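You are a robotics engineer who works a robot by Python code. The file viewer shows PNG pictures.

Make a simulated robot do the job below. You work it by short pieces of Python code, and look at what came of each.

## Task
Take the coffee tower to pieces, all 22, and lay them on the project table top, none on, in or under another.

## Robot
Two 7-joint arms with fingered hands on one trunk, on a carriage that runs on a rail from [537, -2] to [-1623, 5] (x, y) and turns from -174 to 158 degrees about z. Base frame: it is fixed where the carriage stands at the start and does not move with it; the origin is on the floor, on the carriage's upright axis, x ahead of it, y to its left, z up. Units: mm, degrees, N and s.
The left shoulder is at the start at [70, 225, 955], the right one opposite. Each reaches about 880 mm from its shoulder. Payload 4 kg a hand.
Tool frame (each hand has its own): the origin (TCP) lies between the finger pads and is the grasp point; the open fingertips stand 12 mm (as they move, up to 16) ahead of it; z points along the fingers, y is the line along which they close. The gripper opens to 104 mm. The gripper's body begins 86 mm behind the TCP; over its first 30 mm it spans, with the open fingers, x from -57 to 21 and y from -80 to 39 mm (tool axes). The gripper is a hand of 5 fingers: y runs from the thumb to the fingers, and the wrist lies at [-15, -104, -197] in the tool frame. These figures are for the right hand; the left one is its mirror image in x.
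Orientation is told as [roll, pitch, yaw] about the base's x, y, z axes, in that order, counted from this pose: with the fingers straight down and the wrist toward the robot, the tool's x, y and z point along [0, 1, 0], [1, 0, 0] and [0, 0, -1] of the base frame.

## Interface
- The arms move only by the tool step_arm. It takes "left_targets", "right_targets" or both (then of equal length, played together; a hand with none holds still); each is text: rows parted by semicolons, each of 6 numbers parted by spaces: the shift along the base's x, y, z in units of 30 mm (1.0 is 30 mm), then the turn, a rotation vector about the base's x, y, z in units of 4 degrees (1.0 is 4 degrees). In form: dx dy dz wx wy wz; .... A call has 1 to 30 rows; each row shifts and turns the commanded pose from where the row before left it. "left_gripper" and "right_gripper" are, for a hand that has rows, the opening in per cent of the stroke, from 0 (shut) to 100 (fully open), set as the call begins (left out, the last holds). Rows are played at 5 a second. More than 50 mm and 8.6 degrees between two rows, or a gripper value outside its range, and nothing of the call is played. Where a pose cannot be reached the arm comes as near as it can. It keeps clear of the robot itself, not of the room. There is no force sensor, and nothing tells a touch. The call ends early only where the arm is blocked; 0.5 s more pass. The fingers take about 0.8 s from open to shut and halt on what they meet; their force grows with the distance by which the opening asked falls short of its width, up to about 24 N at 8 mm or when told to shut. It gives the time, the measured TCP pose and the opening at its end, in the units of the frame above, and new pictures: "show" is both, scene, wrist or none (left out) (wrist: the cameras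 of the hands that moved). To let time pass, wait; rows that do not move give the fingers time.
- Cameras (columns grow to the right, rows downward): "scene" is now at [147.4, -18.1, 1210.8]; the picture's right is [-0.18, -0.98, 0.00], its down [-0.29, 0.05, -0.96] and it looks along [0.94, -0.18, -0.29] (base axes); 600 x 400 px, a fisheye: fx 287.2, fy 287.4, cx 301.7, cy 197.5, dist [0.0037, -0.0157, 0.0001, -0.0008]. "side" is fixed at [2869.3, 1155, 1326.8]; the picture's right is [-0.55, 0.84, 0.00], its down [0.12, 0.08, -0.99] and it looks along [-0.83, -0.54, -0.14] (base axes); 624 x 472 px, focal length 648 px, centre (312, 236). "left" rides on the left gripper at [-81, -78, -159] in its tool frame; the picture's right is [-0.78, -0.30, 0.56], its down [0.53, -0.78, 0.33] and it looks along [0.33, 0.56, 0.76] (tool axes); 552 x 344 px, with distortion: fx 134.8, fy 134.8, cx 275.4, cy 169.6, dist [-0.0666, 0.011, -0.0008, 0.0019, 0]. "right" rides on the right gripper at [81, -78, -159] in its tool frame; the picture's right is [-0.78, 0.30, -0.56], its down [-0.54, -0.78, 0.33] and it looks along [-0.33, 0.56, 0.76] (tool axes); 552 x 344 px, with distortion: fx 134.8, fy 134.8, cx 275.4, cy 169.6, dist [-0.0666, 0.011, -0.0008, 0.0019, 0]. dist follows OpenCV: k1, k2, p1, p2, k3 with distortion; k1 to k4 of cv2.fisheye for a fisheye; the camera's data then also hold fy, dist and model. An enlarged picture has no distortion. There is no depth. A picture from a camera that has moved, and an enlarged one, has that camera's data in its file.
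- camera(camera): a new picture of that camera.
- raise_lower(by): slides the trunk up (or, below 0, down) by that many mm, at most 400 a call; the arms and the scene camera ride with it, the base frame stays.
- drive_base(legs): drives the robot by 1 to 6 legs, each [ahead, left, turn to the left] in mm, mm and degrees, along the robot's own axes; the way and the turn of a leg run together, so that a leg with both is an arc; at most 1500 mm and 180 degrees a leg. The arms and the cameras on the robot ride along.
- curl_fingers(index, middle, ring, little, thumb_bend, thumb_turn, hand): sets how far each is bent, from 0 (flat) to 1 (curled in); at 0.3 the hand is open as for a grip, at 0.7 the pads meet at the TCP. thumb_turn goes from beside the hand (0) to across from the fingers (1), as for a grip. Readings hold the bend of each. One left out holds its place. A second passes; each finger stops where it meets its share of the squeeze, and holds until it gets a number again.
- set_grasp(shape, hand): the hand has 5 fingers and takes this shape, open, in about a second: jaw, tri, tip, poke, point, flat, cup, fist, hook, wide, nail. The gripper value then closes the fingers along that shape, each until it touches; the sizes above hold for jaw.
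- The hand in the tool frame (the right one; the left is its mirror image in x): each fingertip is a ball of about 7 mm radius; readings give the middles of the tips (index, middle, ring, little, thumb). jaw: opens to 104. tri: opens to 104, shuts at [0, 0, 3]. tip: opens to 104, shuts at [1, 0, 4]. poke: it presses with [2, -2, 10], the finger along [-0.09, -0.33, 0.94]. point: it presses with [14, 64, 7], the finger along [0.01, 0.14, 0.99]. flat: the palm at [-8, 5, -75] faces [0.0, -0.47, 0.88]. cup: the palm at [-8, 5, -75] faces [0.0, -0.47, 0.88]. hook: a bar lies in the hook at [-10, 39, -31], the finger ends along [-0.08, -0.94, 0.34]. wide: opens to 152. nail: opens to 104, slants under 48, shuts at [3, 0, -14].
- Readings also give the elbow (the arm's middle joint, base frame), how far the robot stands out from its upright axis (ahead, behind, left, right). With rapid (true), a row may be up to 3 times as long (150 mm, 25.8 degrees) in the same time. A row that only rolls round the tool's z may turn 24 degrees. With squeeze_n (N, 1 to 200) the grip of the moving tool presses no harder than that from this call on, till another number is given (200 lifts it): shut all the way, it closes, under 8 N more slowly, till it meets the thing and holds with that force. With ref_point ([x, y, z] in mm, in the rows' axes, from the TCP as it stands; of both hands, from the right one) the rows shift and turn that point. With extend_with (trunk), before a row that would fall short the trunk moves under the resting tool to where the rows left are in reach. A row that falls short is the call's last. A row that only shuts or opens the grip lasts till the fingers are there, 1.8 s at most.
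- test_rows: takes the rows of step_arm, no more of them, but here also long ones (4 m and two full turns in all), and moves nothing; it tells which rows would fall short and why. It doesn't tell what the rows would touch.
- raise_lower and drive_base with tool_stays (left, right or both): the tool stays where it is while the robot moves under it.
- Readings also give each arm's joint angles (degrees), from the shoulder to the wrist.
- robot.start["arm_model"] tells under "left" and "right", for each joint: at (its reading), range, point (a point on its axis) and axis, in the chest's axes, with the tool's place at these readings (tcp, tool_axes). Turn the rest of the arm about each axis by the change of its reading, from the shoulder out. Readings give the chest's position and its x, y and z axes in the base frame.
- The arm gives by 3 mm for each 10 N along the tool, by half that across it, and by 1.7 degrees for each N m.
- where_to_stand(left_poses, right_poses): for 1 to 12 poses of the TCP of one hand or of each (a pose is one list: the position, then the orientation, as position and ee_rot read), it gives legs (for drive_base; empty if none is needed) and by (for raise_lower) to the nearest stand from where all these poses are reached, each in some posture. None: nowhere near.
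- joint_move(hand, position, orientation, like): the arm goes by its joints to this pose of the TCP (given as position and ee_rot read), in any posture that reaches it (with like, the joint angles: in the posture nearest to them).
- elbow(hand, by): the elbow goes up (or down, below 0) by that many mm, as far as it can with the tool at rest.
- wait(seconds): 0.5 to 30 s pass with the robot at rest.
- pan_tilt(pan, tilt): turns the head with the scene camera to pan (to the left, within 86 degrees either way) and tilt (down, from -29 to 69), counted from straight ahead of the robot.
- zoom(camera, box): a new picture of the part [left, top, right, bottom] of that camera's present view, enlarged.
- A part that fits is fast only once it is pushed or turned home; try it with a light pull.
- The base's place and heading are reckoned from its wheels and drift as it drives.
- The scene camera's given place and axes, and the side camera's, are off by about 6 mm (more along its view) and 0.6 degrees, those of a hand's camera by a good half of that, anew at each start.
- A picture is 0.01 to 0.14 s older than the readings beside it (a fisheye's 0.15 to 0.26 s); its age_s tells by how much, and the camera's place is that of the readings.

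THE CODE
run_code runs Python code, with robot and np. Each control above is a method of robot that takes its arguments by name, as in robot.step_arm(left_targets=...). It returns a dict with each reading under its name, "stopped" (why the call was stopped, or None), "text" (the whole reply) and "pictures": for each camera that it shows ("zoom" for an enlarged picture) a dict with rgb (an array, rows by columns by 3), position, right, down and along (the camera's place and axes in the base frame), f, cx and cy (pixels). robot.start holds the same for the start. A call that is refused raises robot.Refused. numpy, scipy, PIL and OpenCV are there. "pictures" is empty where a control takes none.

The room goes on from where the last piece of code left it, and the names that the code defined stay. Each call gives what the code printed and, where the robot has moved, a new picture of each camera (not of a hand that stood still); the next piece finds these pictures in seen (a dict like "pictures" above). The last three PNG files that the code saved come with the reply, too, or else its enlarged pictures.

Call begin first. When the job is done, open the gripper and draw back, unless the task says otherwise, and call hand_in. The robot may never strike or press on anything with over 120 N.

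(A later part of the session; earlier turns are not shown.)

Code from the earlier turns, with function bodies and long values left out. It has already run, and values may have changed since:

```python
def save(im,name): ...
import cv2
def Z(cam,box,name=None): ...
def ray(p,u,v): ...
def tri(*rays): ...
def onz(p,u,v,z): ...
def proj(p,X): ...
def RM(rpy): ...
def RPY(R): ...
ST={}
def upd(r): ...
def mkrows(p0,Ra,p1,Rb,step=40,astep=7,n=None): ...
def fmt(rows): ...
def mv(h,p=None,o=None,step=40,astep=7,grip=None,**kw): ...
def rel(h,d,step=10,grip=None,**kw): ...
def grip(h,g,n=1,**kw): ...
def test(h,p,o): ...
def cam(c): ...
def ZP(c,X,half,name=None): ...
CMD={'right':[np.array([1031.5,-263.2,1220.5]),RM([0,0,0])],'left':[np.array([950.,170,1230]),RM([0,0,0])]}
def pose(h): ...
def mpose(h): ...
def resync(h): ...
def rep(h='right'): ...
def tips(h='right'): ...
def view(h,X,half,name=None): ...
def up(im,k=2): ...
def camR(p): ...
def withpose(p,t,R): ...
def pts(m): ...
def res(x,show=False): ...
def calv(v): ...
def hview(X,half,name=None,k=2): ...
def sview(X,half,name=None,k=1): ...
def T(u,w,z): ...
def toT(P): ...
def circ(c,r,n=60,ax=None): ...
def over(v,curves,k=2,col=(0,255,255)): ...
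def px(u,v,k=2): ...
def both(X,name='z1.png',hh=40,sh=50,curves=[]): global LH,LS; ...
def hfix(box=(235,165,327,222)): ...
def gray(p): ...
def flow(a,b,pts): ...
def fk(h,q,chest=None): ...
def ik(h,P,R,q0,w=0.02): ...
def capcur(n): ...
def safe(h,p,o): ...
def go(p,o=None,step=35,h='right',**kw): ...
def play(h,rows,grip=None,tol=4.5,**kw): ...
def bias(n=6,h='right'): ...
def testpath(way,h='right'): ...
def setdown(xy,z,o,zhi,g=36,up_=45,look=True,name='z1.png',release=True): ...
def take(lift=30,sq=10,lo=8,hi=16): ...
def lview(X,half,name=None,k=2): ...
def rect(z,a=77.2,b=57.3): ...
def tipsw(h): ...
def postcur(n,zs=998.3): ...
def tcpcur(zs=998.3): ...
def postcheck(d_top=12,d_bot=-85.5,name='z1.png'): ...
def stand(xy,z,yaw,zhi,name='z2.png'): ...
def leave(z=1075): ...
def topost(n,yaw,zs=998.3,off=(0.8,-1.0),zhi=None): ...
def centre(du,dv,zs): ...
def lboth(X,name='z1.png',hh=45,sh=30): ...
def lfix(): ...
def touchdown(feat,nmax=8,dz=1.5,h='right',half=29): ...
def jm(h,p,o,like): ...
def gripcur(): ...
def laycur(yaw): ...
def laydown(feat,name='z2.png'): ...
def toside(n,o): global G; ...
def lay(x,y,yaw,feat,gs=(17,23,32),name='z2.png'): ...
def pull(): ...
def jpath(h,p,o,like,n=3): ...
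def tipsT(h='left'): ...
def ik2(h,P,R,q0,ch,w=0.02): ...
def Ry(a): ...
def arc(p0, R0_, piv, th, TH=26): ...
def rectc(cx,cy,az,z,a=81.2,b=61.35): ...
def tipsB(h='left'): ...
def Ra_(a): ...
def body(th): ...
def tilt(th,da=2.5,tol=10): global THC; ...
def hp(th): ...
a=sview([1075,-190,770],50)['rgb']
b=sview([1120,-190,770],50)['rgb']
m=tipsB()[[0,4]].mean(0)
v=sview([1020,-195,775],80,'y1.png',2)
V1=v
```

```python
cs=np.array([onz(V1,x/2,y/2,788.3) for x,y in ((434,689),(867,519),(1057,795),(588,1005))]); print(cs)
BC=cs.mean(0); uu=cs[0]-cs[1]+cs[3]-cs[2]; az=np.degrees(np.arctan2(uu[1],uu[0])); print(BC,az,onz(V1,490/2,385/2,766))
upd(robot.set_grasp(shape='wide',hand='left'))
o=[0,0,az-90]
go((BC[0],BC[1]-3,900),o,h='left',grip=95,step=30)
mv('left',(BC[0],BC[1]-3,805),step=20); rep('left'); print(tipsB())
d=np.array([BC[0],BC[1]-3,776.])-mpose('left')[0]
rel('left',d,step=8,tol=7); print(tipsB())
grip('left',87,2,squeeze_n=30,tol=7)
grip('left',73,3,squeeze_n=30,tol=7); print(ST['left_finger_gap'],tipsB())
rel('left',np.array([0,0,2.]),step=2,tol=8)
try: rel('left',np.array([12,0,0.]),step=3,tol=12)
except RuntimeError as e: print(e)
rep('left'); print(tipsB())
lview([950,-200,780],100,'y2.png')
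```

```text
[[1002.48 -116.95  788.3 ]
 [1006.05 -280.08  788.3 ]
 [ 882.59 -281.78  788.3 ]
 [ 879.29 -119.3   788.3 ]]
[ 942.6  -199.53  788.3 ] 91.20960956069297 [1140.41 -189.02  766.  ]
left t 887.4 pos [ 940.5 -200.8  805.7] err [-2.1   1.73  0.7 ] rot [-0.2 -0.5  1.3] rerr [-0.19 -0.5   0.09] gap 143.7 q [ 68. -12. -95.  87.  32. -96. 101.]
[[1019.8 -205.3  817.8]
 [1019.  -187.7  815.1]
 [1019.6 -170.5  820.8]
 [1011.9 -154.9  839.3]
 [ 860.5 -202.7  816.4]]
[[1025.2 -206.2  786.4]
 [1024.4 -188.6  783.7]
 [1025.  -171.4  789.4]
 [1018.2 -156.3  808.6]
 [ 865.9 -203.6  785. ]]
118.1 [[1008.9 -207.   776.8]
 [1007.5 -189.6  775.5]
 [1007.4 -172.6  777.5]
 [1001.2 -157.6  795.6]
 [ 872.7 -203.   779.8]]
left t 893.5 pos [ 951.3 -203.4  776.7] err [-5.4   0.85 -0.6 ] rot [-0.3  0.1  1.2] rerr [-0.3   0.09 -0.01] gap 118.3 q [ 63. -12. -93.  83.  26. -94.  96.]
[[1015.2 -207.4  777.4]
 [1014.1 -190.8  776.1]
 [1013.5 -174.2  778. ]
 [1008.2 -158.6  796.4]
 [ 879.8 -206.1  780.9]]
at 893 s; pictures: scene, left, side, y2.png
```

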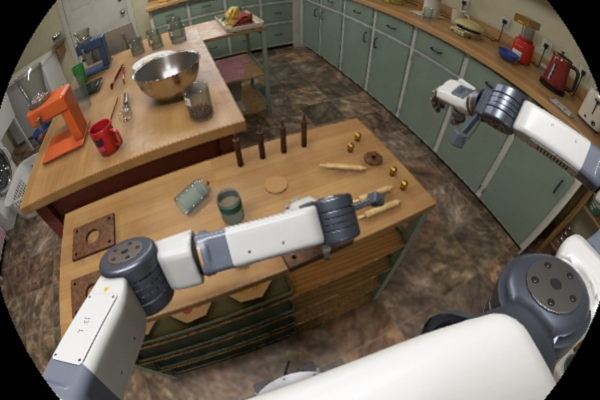

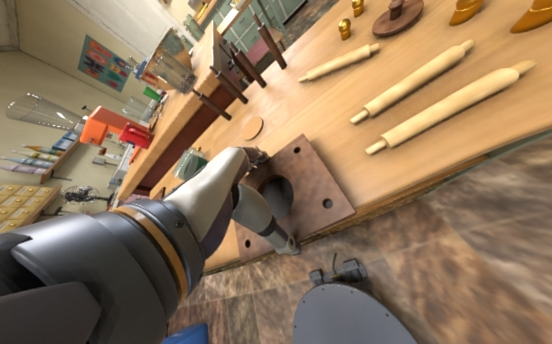

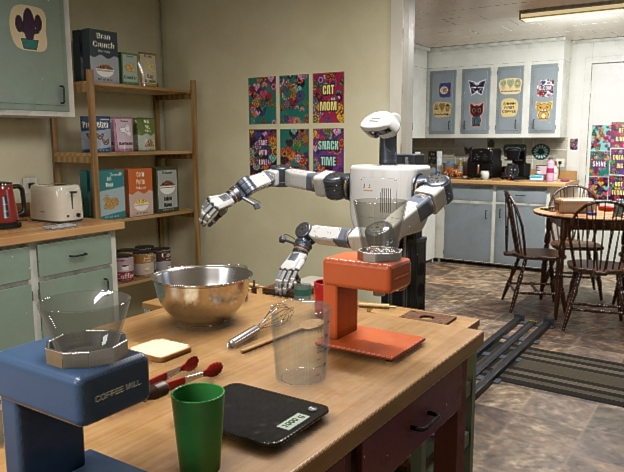

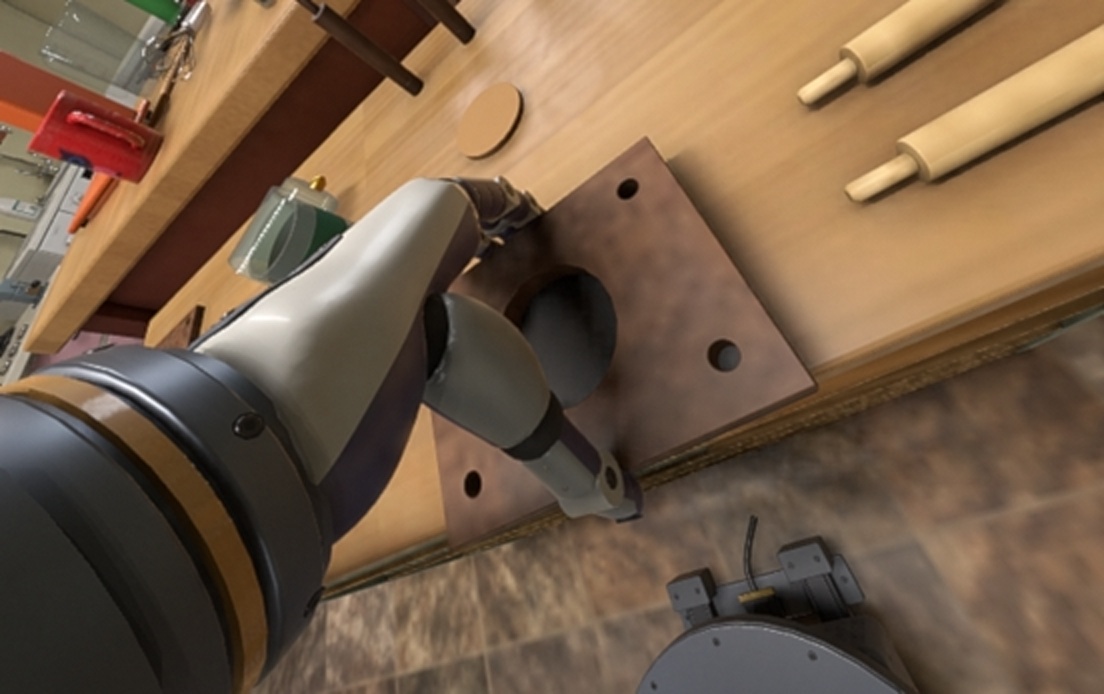

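```python
rel('left',np.array([45,0,0.]),step=4,tol=12); rep('left')
rel('left',np.array([-4.5,0,0.]),step=3,tol=12)
grip('left',84,2,tol=8); grip('left',93,2,tol=8); rep('left'); print(tipsB())
rel('left',np.array([0,0,70.]),step=15,tol=8)
go((950,-100,1000),[0,0,-10],h='left',step=30)
upd(robot.set_grasp(shape='jaw',hand='left'))
go((900,300,1080),[0,0,0],h='left',step=35)
v=sview([1020,-195,775],80,'y1.png',2); V1=v
```

```text
left t 896.3 pos [ 995.9 -206.3  780.1] err [-5.8  -2.05  2.8 ] rot [-0.4  0.2  1.2] rerr [-0.4   0.19 -0.01] gap 117.0 q [ 64. -13. -91.  75.  27. -88.  91.]
left t 898.7 pos [ 997.5 -203.7  777.4] err [0.3  0.55 0.1 ] rot [-0.3 -0.6  1.5] rerr [-0.29 -0.61  0.29] gap 142.5 q [ 64. -13. -91.  76.  26. -89.  92.]
[[1073.9 -208.1  788.2]
 [1074.3 -190.   786. ]
 [1075.1 -174.4  789.7]
 [1068.7 -157.8  810.1]
 [ 918.5 -205.8  787.5]]
at 906 s; pictures: scene, left, side, y1.png
```

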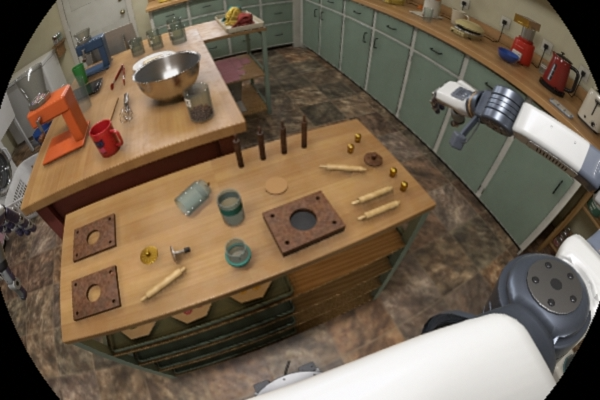

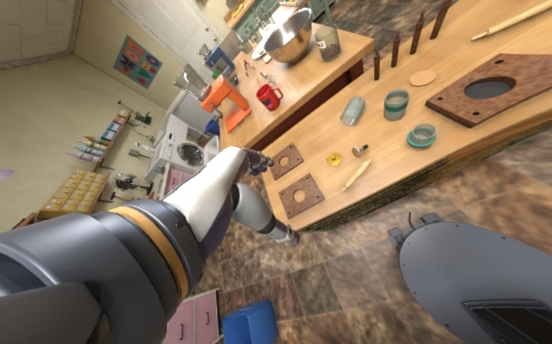

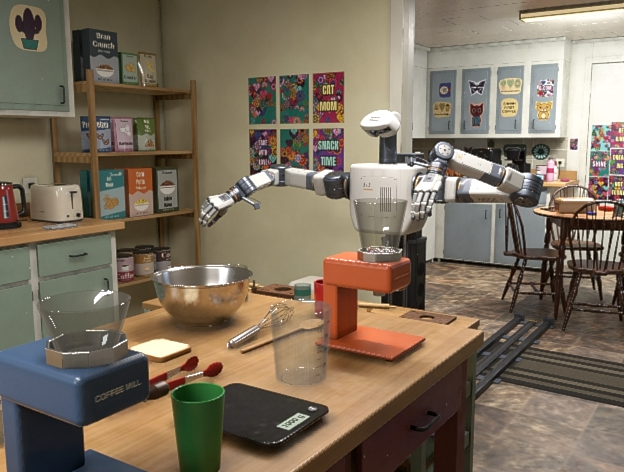

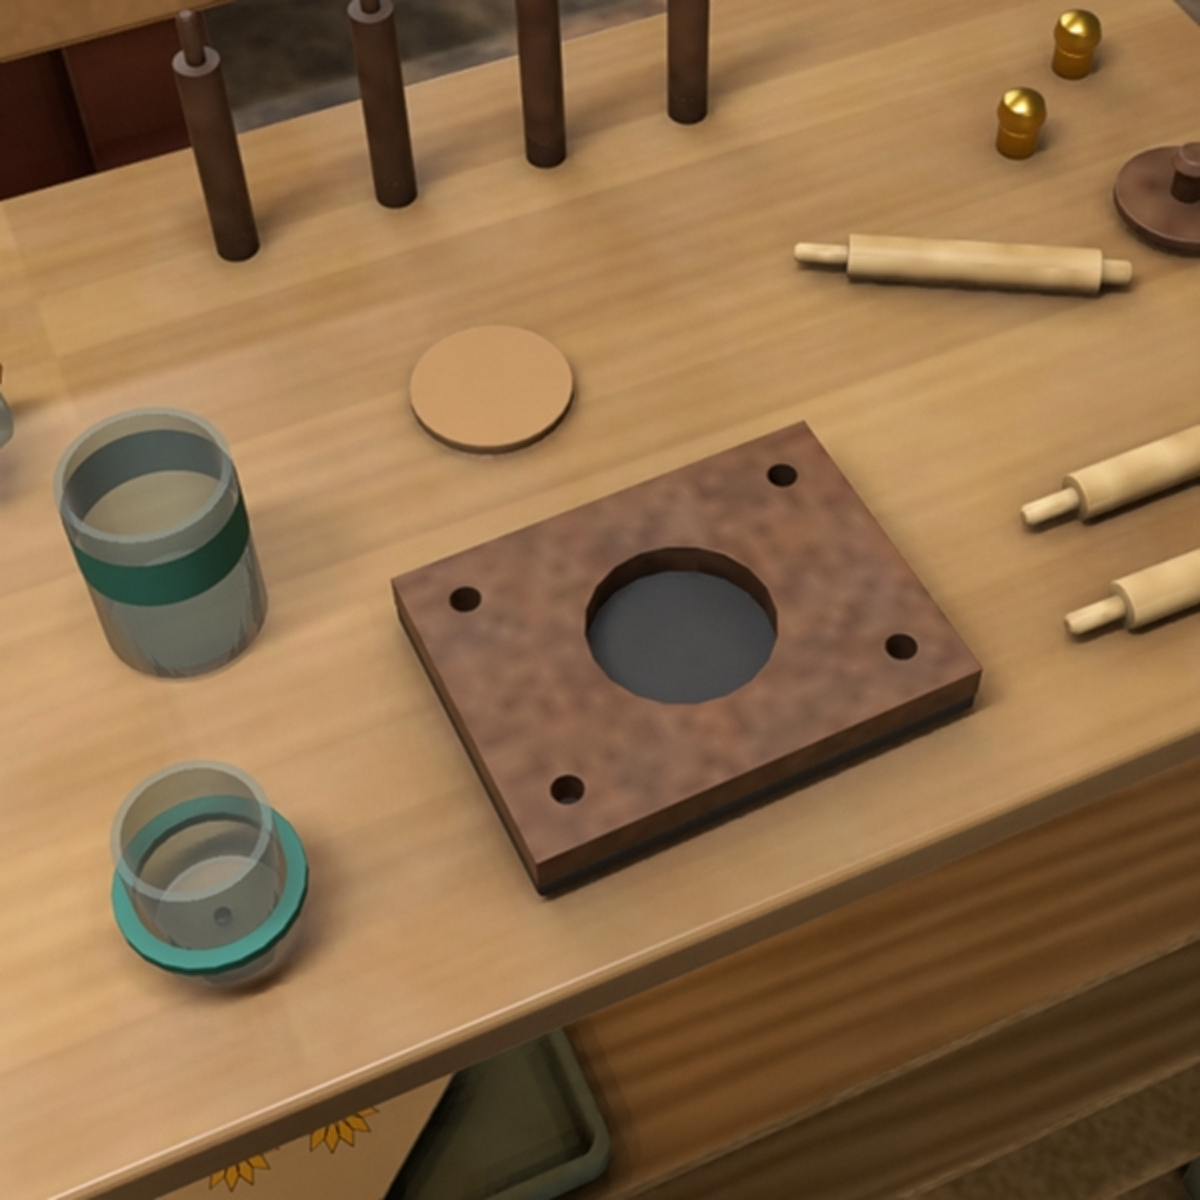

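```python
upd(robot.set_grasp(shape='jaw',hand='right'))
grip('left',100,2,tol=9)
a1=sview([1100,-330,780],100)['rgb']; b1=sview([1100,220,780],110)['rgb']
upd(robot.wait(seconds=8))
a2=sview([1100,-330,780],100)['rgb']; b2=sview([1100,220,780],110)['rgb']
for x,y in ((a1,a2),(b1,b2)):
    d=cv2.GaussianBlur(np.abs(x.astype(float)-y).mean(2),(0,0),1.5); print(d.max(),d.mean())
save(up(a2,2),'y1.png'); save(up(b2,2),'y2.png')
print(ST['left_finger_gap'],ST['right_finger_gap'],ST['left_position'],ST['right_position'])
```

```text
3.327938489163833 0.8070216183003066
2.4418079188235544 0.8058111929064032
95.9 103.8 [900.3, 300.6, 1078.3] [981.3, -578.2, 1000.4]
at 918 s; pictures: scene, right, side, y1.png, y2.png
```

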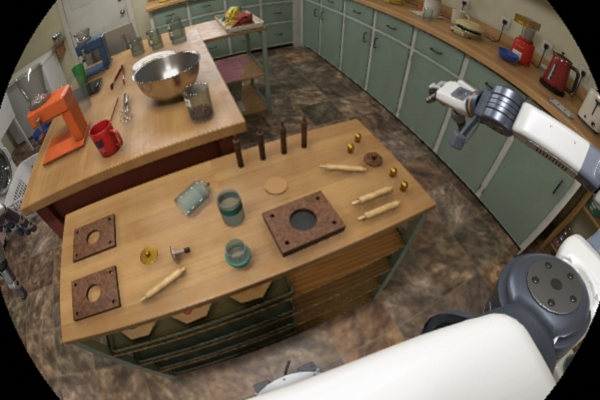

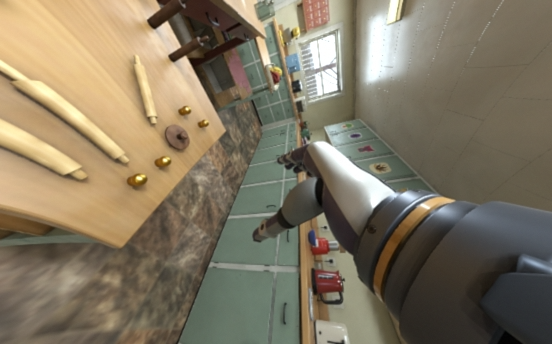

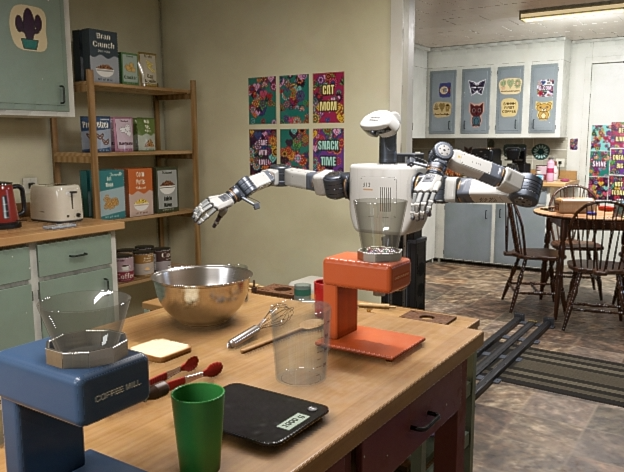

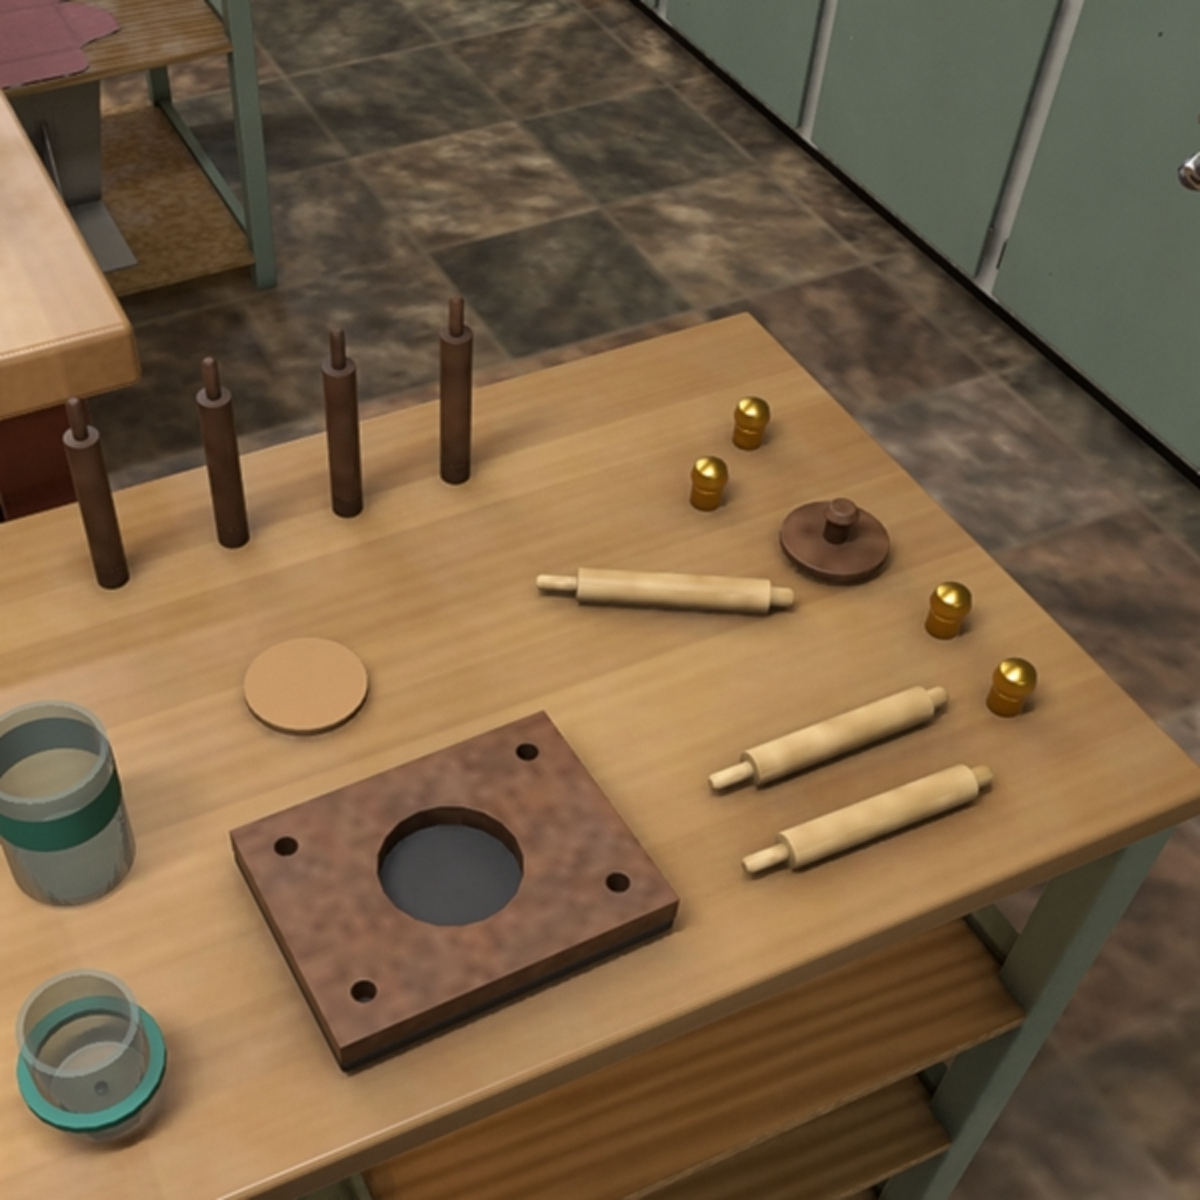

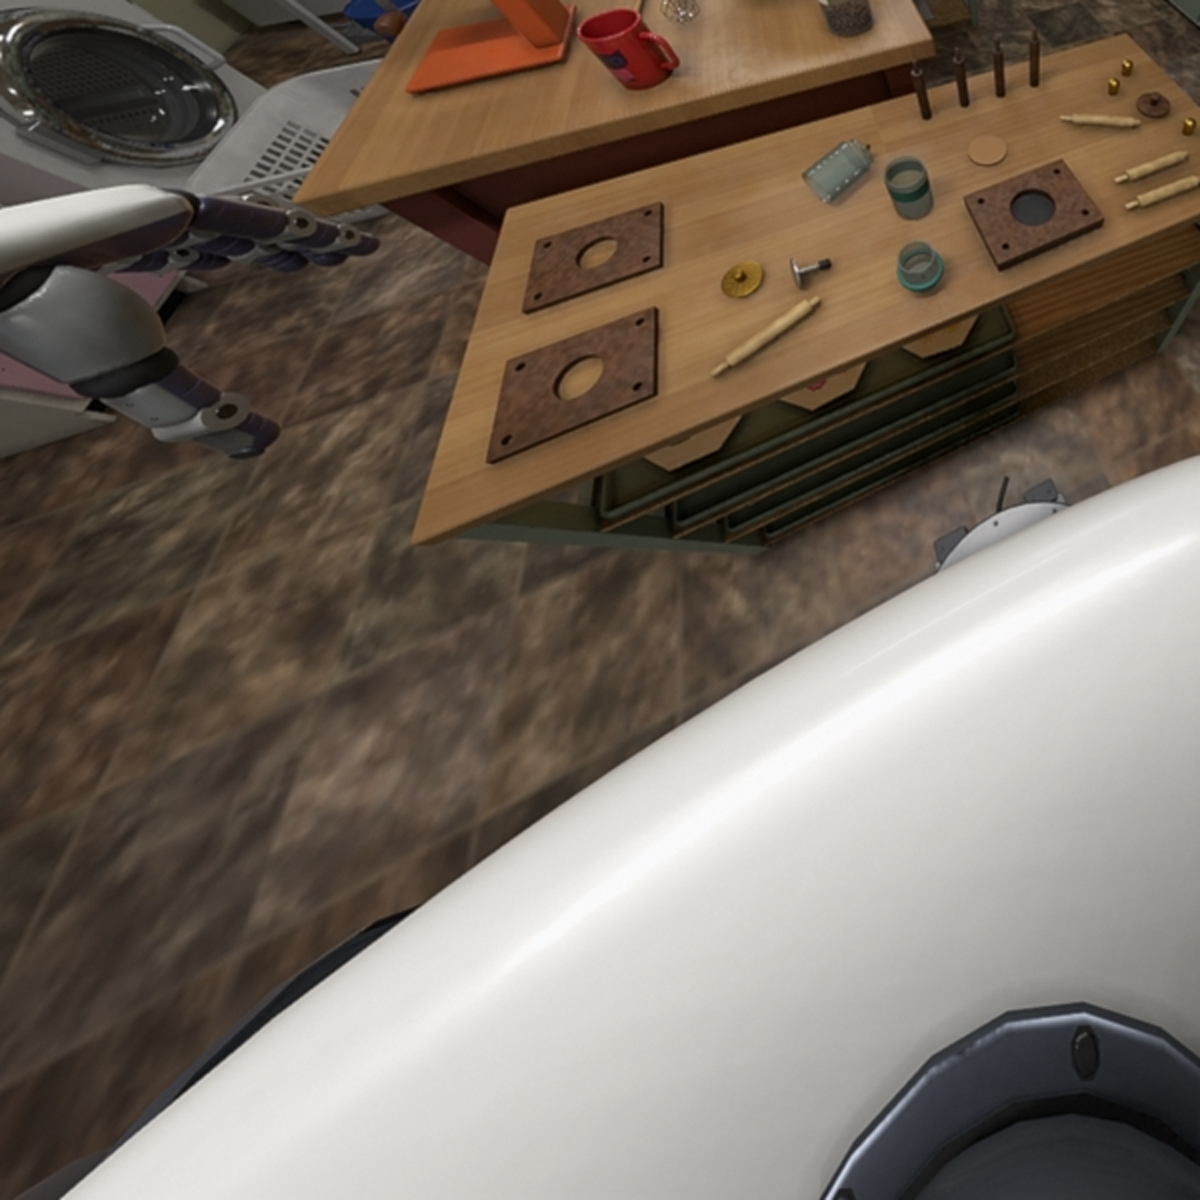

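Request:
hand_in()

```text
Handed in.
```

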